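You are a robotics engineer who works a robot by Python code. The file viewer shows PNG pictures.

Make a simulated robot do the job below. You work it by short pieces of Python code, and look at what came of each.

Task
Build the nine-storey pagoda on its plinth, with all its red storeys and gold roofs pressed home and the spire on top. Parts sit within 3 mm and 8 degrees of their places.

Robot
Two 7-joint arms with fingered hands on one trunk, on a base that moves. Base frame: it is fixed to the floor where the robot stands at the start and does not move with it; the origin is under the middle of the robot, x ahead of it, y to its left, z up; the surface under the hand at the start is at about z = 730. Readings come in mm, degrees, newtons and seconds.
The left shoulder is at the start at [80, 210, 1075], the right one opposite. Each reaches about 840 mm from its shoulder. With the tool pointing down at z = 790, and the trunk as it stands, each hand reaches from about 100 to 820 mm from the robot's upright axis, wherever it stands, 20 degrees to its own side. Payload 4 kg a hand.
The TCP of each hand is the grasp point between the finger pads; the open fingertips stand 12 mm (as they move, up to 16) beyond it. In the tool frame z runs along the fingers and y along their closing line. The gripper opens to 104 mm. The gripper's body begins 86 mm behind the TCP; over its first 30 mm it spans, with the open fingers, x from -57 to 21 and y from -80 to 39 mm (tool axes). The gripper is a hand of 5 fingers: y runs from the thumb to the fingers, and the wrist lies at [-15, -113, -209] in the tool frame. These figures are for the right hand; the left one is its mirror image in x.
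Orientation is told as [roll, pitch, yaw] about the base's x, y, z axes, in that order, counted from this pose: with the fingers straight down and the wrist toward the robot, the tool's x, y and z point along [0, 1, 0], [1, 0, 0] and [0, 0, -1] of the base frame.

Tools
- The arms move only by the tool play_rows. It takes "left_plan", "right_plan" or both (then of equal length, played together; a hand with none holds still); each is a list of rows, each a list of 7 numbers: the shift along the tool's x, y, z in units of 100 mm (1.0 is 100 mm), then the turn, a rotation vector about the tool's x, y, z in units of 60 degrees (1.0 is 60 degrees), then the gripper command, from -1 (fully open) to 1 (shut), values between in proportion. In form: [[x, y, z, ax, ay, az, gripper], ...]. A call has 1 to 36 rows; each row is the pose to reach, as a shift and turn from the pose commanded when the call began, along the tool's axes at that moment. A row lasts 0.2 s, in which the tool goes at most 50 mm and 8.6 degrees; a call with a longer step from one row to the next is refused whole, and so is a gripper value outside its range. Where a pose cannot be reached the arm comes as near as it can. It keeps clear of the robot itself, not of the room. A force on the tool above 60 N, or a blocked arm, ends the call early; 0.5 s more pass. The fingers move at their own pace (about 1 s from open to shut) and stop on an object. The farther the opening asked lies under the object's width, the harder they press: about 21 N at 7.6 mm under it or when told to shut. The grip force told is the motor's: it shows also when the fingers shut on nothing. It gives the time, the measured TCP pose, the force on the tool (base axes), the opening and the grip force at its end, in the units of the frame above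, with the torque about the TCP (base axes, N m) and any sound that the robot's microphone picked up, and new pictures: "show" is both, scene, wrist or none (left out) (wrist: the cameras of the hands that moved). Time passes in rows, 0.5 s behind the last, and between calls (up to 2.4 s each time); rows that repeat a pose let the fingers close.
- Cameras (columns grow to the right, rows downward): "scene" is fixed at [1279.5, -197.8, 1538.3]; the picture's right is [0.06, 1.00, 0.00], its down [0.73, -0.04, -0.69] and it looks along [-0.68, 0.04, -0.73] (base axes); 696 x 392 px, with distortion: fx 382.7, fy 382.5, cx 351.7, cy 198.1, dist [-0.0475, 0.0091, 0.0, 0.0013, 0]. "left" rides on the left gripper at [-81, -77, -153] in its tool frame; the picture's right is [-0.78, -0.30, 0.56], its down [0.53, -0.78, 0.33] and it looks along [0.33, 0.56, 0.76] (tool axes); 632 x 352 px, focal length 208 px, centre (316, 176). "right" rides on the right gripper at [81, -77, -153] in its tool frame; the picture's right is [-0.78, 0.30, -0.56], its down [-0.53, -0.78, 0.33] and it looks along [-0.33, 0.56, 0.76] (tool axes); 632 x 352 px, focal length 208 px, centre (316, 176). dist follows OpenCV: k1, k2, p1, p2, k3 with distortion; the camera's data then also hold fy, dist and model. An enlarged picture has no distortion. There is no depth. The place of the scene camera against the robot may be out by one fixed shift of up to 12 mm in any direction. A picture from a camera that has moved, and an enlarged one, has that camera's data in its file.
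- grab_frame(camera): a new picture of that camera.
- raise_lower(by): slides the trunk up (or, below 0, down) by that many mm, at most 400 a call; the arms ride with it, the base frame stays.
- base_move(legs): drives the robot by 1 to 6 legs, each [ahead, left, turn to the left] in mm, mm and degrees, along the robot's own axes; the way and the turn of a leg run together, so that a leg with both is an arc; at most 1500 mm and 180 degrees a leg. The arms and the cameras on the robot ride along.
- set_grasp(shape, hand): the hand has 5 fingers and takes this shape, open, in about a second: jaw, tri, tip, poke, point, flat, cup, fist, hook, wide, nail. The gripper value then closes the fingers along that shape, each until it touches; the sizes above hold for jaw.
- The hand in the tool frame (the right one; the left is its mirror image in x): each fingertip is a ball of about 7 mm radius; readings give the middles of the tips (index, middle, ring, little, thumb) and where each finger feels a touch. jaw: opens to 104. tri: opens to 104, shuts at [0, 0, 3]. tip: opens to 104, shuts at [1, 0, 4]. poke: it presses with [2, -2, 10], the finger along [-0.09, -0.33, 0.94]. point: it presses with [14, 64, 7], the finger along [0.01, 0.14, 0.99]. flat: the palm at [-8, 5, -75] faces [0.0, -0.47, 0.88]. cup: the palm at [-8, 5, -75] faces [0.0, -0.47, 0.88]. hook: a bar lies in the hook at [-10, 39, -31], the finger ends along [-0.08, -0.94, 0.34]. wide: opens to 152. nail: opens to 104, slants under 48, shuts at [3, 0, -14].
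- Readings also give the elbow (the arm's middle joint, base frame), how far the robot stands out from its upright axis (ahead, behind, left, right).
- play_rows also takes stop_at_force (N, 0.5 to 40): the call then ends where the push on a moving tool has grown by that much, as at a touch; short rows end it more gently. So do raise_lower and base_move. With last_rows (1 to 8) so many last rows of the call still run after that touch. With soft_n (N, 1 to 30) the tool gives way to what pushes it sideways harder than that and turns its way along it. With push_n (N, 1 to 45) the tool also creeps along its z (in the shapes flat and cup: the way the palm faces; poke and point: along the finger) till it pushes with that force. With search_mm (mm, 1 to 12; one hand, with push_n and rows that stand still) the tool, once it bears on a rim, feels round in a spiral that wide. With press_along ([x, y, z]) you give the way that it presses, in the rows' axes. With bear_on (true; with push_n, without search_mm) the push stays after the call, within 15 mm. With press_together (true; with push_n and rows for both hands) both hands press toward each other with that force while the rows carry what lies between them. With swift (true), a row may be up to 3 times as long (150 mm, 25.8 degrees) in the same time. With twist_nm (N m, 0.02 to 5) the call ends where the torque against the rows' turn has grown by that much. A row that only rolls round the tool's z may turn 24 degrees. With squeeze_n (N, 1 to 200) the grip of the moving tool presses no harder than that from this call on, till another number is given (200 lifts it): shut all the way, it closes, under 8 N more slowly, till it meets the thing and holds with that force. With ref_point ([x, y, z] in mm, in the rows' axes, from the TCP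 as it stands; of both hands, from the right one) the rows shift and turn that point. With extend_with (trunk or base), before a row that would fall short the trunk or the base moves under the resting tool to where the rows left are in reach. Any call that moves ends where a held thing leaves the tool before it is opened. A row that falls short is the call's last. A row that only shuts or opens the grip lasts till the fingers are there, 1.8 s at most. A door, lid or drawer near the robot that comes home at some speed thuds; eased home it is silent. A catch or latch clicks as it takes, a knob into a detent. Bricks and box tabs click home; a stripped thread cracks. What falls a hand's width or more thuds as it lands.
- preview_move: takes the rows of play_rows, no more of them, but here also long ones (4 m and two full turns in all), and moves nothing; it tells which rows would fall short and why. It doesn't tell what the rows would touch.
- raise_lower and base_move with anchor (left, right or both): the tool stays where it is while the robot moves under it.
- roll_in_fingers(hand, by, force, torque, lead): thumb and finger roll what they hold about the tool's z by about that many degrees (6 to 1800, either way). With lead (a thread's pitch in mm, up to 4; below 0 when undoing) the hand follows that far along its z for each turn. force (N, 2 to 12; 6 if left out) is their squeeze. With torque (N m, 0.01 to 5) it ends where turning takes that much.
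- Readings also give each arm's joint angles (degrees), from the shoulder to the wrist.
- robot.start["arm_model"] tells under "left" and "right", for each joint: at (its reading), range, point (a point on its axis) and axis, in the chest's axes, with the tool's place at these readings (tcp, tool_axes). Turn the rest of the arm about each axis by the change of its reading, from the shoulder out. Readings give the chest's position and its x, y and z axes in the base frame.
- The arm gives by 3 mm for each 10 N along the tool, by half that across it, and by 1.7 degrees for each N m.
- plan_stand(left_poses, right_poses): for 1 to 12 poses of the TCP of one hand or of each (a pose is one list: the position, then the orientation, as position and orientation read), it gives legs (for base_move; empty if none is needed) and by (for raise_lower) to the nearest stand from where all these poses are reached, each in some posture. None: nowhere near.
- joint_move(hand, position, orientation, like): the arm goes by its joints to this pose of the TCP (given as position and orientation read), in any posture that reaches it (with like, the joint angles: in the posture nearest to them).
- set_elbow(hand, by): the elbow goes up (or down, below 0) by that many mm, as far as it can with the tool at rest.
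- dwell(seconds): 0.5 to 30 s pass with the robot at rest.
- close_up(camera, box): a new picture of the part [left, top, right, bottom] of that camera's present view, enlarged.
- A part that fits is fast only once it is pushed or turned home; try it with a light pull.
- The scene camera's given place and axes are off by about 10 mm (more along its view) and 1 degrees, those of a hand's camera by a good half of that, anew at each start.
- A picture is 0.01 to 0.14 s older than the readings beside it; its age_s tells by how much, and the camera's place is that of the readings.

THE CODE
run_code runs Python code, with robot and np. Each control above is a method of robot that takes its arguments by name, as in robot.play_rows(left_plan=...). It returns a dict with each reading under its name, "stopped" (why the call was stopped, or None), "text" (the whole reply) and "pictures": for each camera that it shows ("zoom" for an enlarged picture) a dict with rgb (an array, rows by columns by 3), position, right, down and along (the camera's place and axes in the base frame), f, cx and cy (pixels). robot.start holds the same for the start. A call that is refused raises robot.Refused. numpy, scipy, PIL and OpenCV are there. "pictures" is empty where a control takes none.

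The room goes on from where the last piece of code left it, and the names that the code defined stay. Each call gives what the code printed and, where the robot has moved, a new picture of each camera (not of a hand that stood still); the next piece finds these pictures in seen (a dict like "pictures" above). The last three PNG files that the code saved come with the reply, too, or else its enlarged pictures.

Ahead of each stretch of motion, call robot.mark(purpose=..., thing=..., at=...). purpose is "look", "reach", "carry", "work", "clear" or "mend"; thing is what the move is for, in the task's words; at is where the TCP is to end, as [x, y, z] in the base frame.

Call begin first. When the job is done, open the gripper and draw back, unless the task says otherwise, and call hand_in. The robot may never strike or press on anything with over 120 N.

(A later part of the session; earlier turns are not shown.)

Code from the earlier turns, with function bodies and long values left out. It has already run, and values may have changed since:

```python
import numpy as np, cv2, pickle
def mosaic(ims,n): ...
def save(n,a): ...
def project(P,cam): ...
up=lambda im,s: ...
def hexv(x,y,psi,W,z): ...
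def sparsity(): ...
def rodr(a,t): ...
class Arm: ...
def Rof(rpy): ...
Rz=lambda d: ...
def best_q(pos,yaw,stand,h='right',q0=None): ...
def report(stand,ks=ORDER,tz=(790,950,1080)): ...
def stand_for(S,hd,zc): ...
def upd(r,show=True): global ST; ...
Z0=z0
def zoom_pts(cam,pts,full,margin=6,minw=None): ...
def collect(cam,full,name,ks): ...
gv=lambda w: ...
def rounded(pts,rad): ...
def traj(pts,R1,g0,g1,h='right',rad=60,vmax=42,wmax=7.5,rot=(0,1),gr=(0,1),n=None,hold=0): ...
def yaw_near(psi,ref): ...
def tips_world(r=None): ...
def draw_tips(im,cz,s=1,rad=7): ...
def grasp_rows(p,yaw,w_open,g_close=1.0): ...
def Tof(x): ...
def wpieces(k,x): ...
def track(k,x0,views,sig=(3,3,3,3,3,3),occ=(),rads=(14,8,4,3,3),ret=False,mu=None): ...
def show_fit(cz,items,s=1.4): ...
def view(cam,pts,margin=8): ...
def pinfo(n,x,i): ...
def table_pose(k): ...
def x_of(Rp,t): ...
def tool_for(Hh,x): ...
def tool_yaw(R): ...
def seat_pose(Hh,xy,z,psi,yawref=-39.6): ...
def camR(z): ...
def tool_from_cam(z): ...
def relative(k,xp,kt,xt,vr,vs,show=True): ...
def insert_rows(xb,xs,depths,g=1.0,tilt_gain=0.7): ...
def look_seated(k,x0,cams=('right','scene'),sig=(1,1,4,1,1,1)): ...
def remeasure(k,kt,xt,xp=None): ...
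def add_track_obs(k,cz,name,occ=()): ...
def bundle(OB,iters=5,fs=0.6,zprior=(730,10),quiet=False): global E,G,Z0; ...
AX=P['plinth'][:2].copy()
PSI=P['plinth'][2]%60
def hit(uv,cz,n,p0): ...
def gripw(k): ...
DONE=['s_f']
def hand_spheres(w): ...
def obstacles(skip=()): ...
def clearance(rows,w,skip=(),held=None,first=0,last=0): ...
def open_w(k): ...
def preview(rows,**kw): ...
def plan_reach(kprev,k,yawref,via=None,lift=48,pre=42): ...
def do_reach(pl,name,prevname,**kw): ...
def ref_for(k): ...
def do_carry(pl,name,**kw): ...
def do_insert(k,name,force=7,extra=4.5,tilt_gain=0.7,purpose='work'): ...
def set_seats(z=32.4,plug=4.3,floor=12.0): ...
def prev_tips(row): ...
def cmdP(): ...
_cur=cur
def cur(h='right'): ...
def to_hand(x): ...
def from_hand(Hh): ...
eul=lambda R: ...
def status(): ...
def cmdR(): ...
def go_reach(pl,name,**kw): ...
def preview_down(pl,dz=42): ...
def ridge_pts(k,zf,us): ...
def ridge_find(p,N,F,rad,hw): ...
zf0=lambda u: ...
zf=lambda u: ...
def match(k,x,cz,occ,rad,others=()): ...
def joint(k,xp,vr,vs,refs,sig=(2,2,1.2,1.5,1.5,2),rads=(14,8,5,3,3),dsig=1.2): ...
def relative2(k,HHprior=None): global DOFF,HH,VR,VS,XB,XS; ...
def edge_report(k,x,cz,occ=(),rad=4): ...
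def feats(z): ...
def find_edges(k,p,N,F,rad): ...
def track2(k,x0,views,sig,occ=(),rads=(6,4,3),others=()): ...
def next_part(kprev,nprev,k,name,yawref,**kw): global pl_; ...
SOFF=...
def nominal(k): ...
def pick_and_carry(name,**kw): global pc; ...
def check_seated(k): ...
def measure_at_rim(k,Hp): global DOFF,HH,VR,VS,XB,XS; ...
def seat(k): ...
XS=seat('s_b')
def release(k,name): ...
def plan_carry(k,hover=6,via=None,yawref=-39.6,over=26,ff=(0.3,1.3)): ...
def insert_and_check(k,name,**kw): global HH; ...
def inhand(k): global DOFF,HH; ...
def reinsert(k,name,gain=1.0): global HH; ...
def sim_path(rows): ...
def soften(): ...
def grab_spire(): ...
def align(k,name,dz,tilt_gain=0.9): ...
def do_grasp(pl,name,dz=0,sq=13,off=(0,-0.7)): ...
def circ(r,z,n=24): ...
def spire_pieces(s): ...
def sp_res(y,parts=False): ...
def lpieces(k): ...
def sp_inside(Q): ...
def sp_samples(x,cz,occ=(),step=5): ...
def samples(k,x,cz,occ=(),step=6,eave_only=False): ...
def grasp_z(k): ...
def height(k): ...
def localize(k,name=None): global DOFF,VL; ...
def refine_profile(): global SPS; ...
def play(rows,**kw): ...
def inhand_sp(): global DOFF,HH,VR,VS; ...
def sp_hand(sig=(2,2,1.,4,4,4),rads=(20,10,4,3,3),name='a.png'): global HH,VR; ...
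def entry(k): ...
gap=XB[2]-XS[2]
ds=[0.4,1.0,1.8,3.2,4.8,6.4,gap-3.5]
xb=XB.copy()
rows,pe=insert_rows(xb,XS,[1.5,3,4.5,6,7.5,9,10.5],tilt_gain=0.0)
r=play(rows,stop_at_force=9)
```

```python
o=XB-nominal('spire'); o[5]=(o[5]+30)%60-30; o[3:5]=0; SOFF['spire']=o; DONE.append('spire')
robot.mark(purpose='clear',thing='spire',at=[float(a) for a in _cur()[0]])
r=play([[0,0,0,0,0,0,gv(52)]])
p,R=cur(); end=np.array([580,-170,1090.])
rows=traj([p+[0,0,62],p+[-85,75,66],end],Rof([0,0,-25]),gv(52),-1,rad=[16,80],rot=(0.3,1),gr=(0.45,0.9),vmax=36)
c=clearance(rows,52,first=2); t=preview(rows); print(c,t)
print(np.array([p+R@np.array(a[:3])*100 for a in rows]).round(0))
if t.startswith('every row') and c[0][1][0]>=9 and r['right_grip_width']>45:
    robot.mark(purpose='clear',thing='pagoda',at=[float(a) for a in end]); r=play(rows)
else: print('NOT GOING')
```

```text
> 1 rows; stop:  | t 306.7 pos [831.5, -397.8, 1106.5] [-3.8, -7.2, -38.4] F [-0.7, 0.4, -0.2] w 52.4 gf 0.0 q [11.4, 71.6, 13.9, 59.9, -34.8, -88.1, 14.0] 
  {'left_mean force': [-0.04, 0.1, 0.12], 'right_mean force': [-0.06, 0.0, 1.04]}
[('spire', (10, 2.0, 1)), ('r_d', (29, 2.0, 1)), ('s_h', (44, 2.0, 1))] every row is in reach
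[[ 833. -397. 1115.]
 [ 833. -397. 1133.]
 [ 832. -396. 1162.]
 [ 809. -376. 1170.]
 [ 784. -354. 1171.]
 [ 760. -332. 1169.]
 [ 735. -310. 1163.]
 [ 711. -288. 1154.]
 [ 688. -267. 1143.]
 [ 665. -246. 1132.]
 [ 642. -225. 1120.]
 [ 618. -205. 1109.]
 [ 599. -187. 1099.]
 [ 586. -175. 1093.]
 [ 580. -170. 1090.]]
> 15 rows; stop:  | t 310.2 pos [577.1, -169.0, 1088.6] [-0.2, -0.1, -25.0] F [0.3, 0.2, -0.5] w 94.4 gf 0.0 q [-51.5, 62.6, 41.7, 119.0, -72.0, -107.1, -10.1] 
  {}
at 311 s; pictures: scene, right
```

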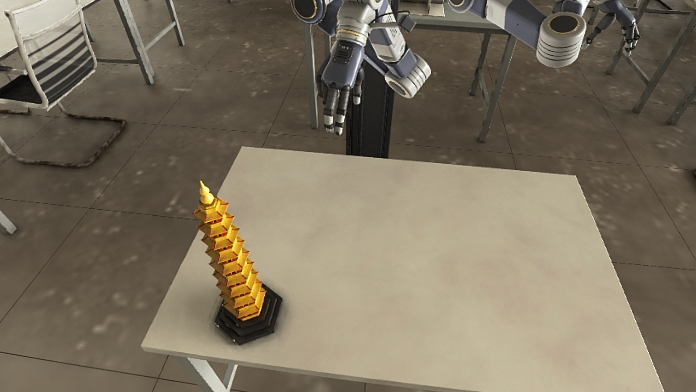

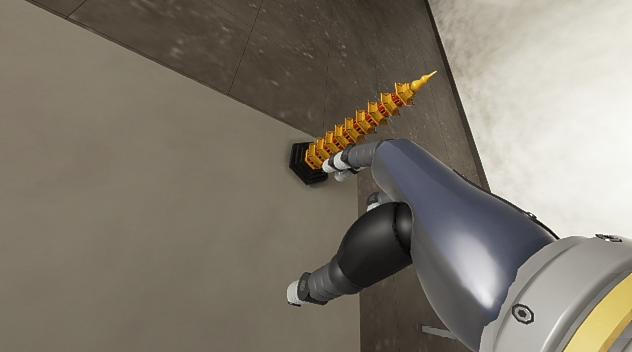

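```python
DOFF=np.zeros(3); SP_MINZ=10
chain=['plinth']+DONE
for k in [q for q in chain if q[:2]!='s_']:
    j=chain.index(k); x0=seat(k); v=view('scene',np.vstack(wpieces(k,x0)),margin=10)
    occ=[w for a in chain[j+1:] for w in wpieces(a,seat(a))]
    oth=[wpieces(q,seat(q))[0] for q in chain[:j] if q[:2]!='s_']
    try:
        x,i=track2(k,x0,[v],(.5,.5,.5,1,1,1.5),occ=occ,others=oth)
        d=x-(table_pose('plinth') if k=='plinth' else nominal(k)); d[5]=(d[5]+30)%60-30
        print(k,d.round(1),i['n'],i['inl'])
    except Exception as e: print(k,'fail',e)
pts=np.vstack([w for a in chain for w in wpieces(a,seat(a))]+[hexv(*AX,PSI,140,Z0)])
vs=view('scene',pts,6); vr=view('right',pts,6)
def ov(v,s=2):
    im=up(v['rgb'],s).copy()
    for k in chain:
        if k[:2]=='r_':
            for p in project(wpieces(k,seat(k))[0][:6],v): cv2.circle(im,(int(p[0]*s),int(p[1]*s)),2,(0,255,255),-1)
    return im
save('a.png',ov(vs)); save('b.png',up(vr['rgb'],2.4))
top=np.vstack(wpieces('spire',seat('spire'))+wpieces('r_h',seat('r_h')))
save('c.png',mosaic([up(view('scene',top,6)['rgb'],1.4),up(view('right',top,6)['rgb'],1.4)],2))
```

```text
plinth [ 0.  -0.  -0.   0.1  0.2 -0.1] [25] 0.96
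r_f [-0.1 -0.1  0.  -0.1  0.5  0. ] [66] 0.98
r_a [-0.1 -0.1  0.2  0.4  0.5 -1.3] [71] 0.82
r_e [-0.1 -0.1  0.4  0.3  0.8 -1.2] [64] 0.84
r_g [-0.2 -0.1  0.7  0.6 -0.1 -1.2] [48] 0.79
r_i [-0.1 -0.1  1.3  0.1  0.7  0.3] [63] 0.84
r_b [-0.3 -0.2  1.2  0.2  0.9 -0.1] [68] 0.91
r_c [-0.3 -0.   1.5  0.1  1.   0.3] [67] 0.93
r_h [-0.2 -0.2  2.1 -0.5  1.3  0.9] [68] 0.94
r_d [-0.3 -0.2  2.3 -0.3  1.3  1.9] [77] 0.83
spire [-0.1 -0.2  2.3 -0.1 -0.1  1.6] [51] 0.57
at 331 s; pictures: a.png, b.png, c.png
```

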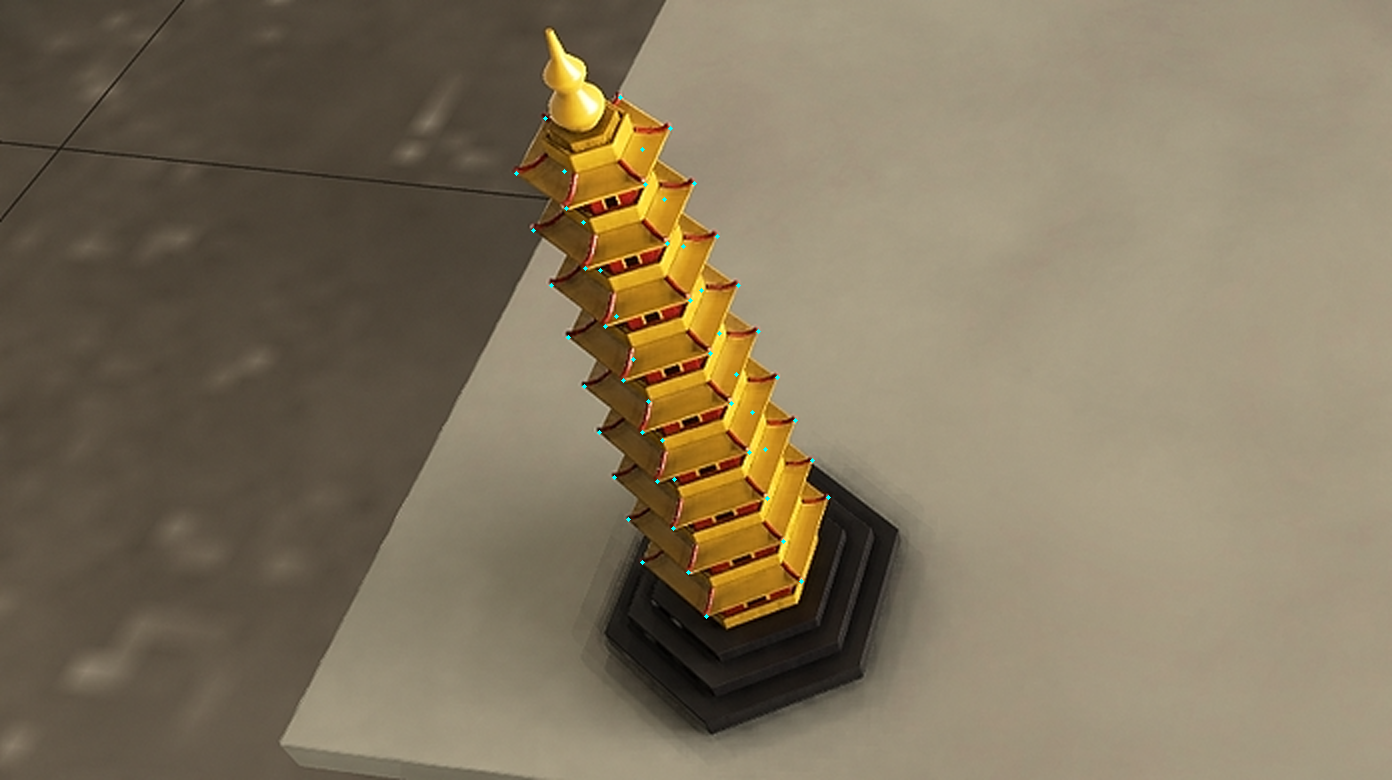

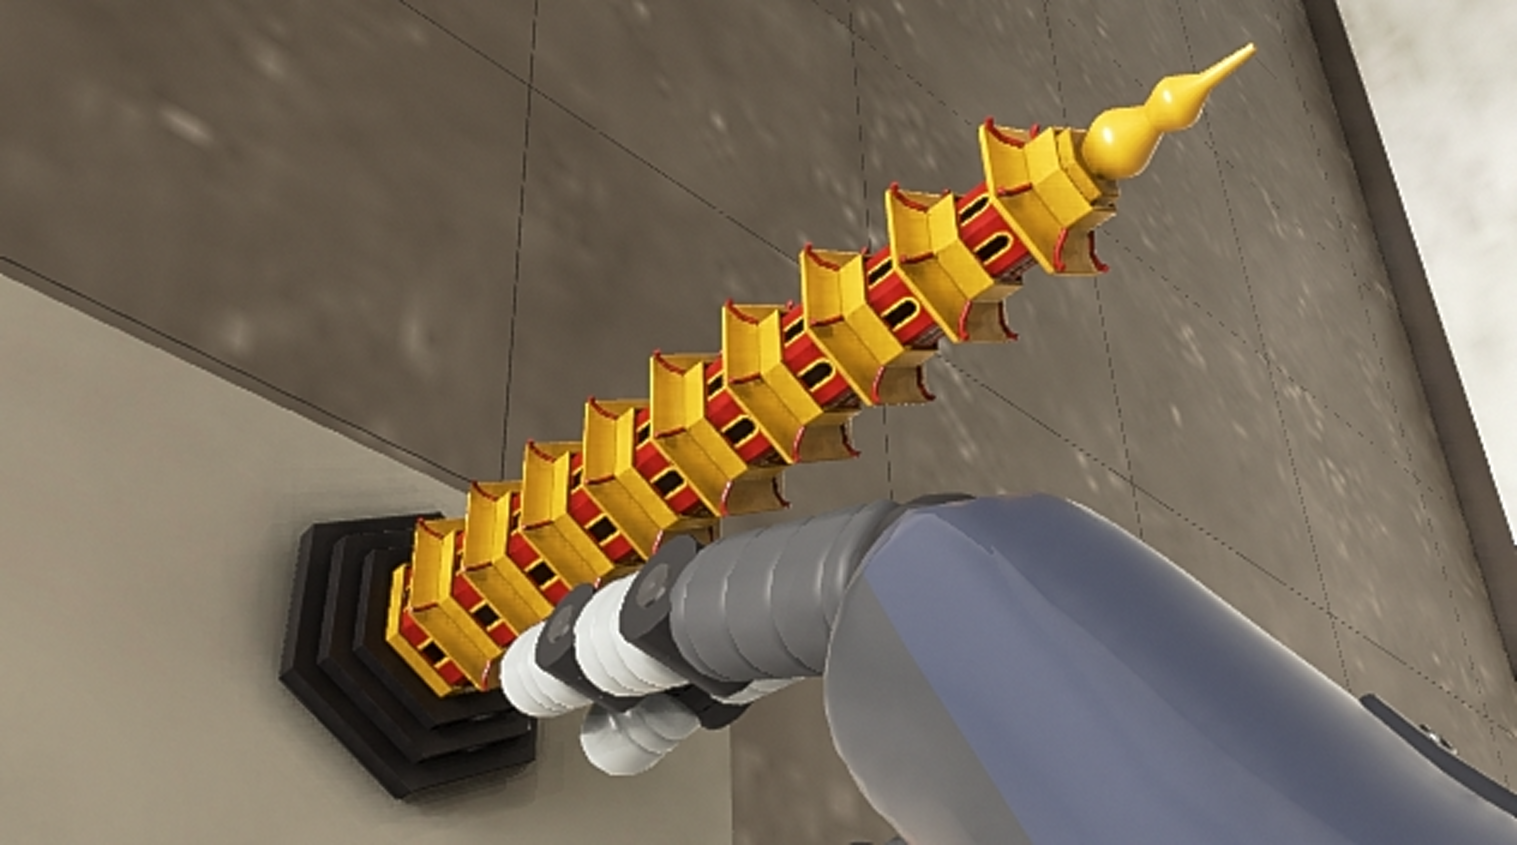

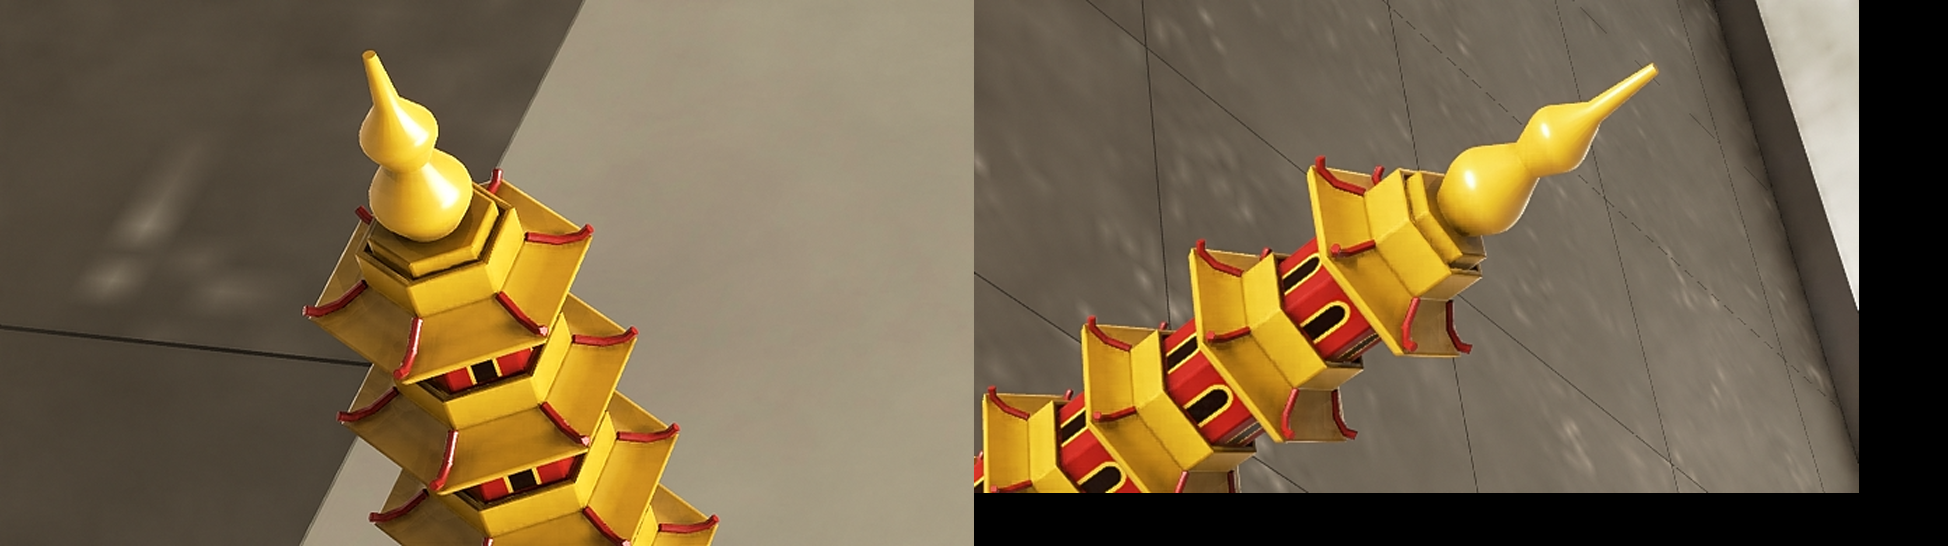

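Request:
hand_in()

```text
Handed in.
```

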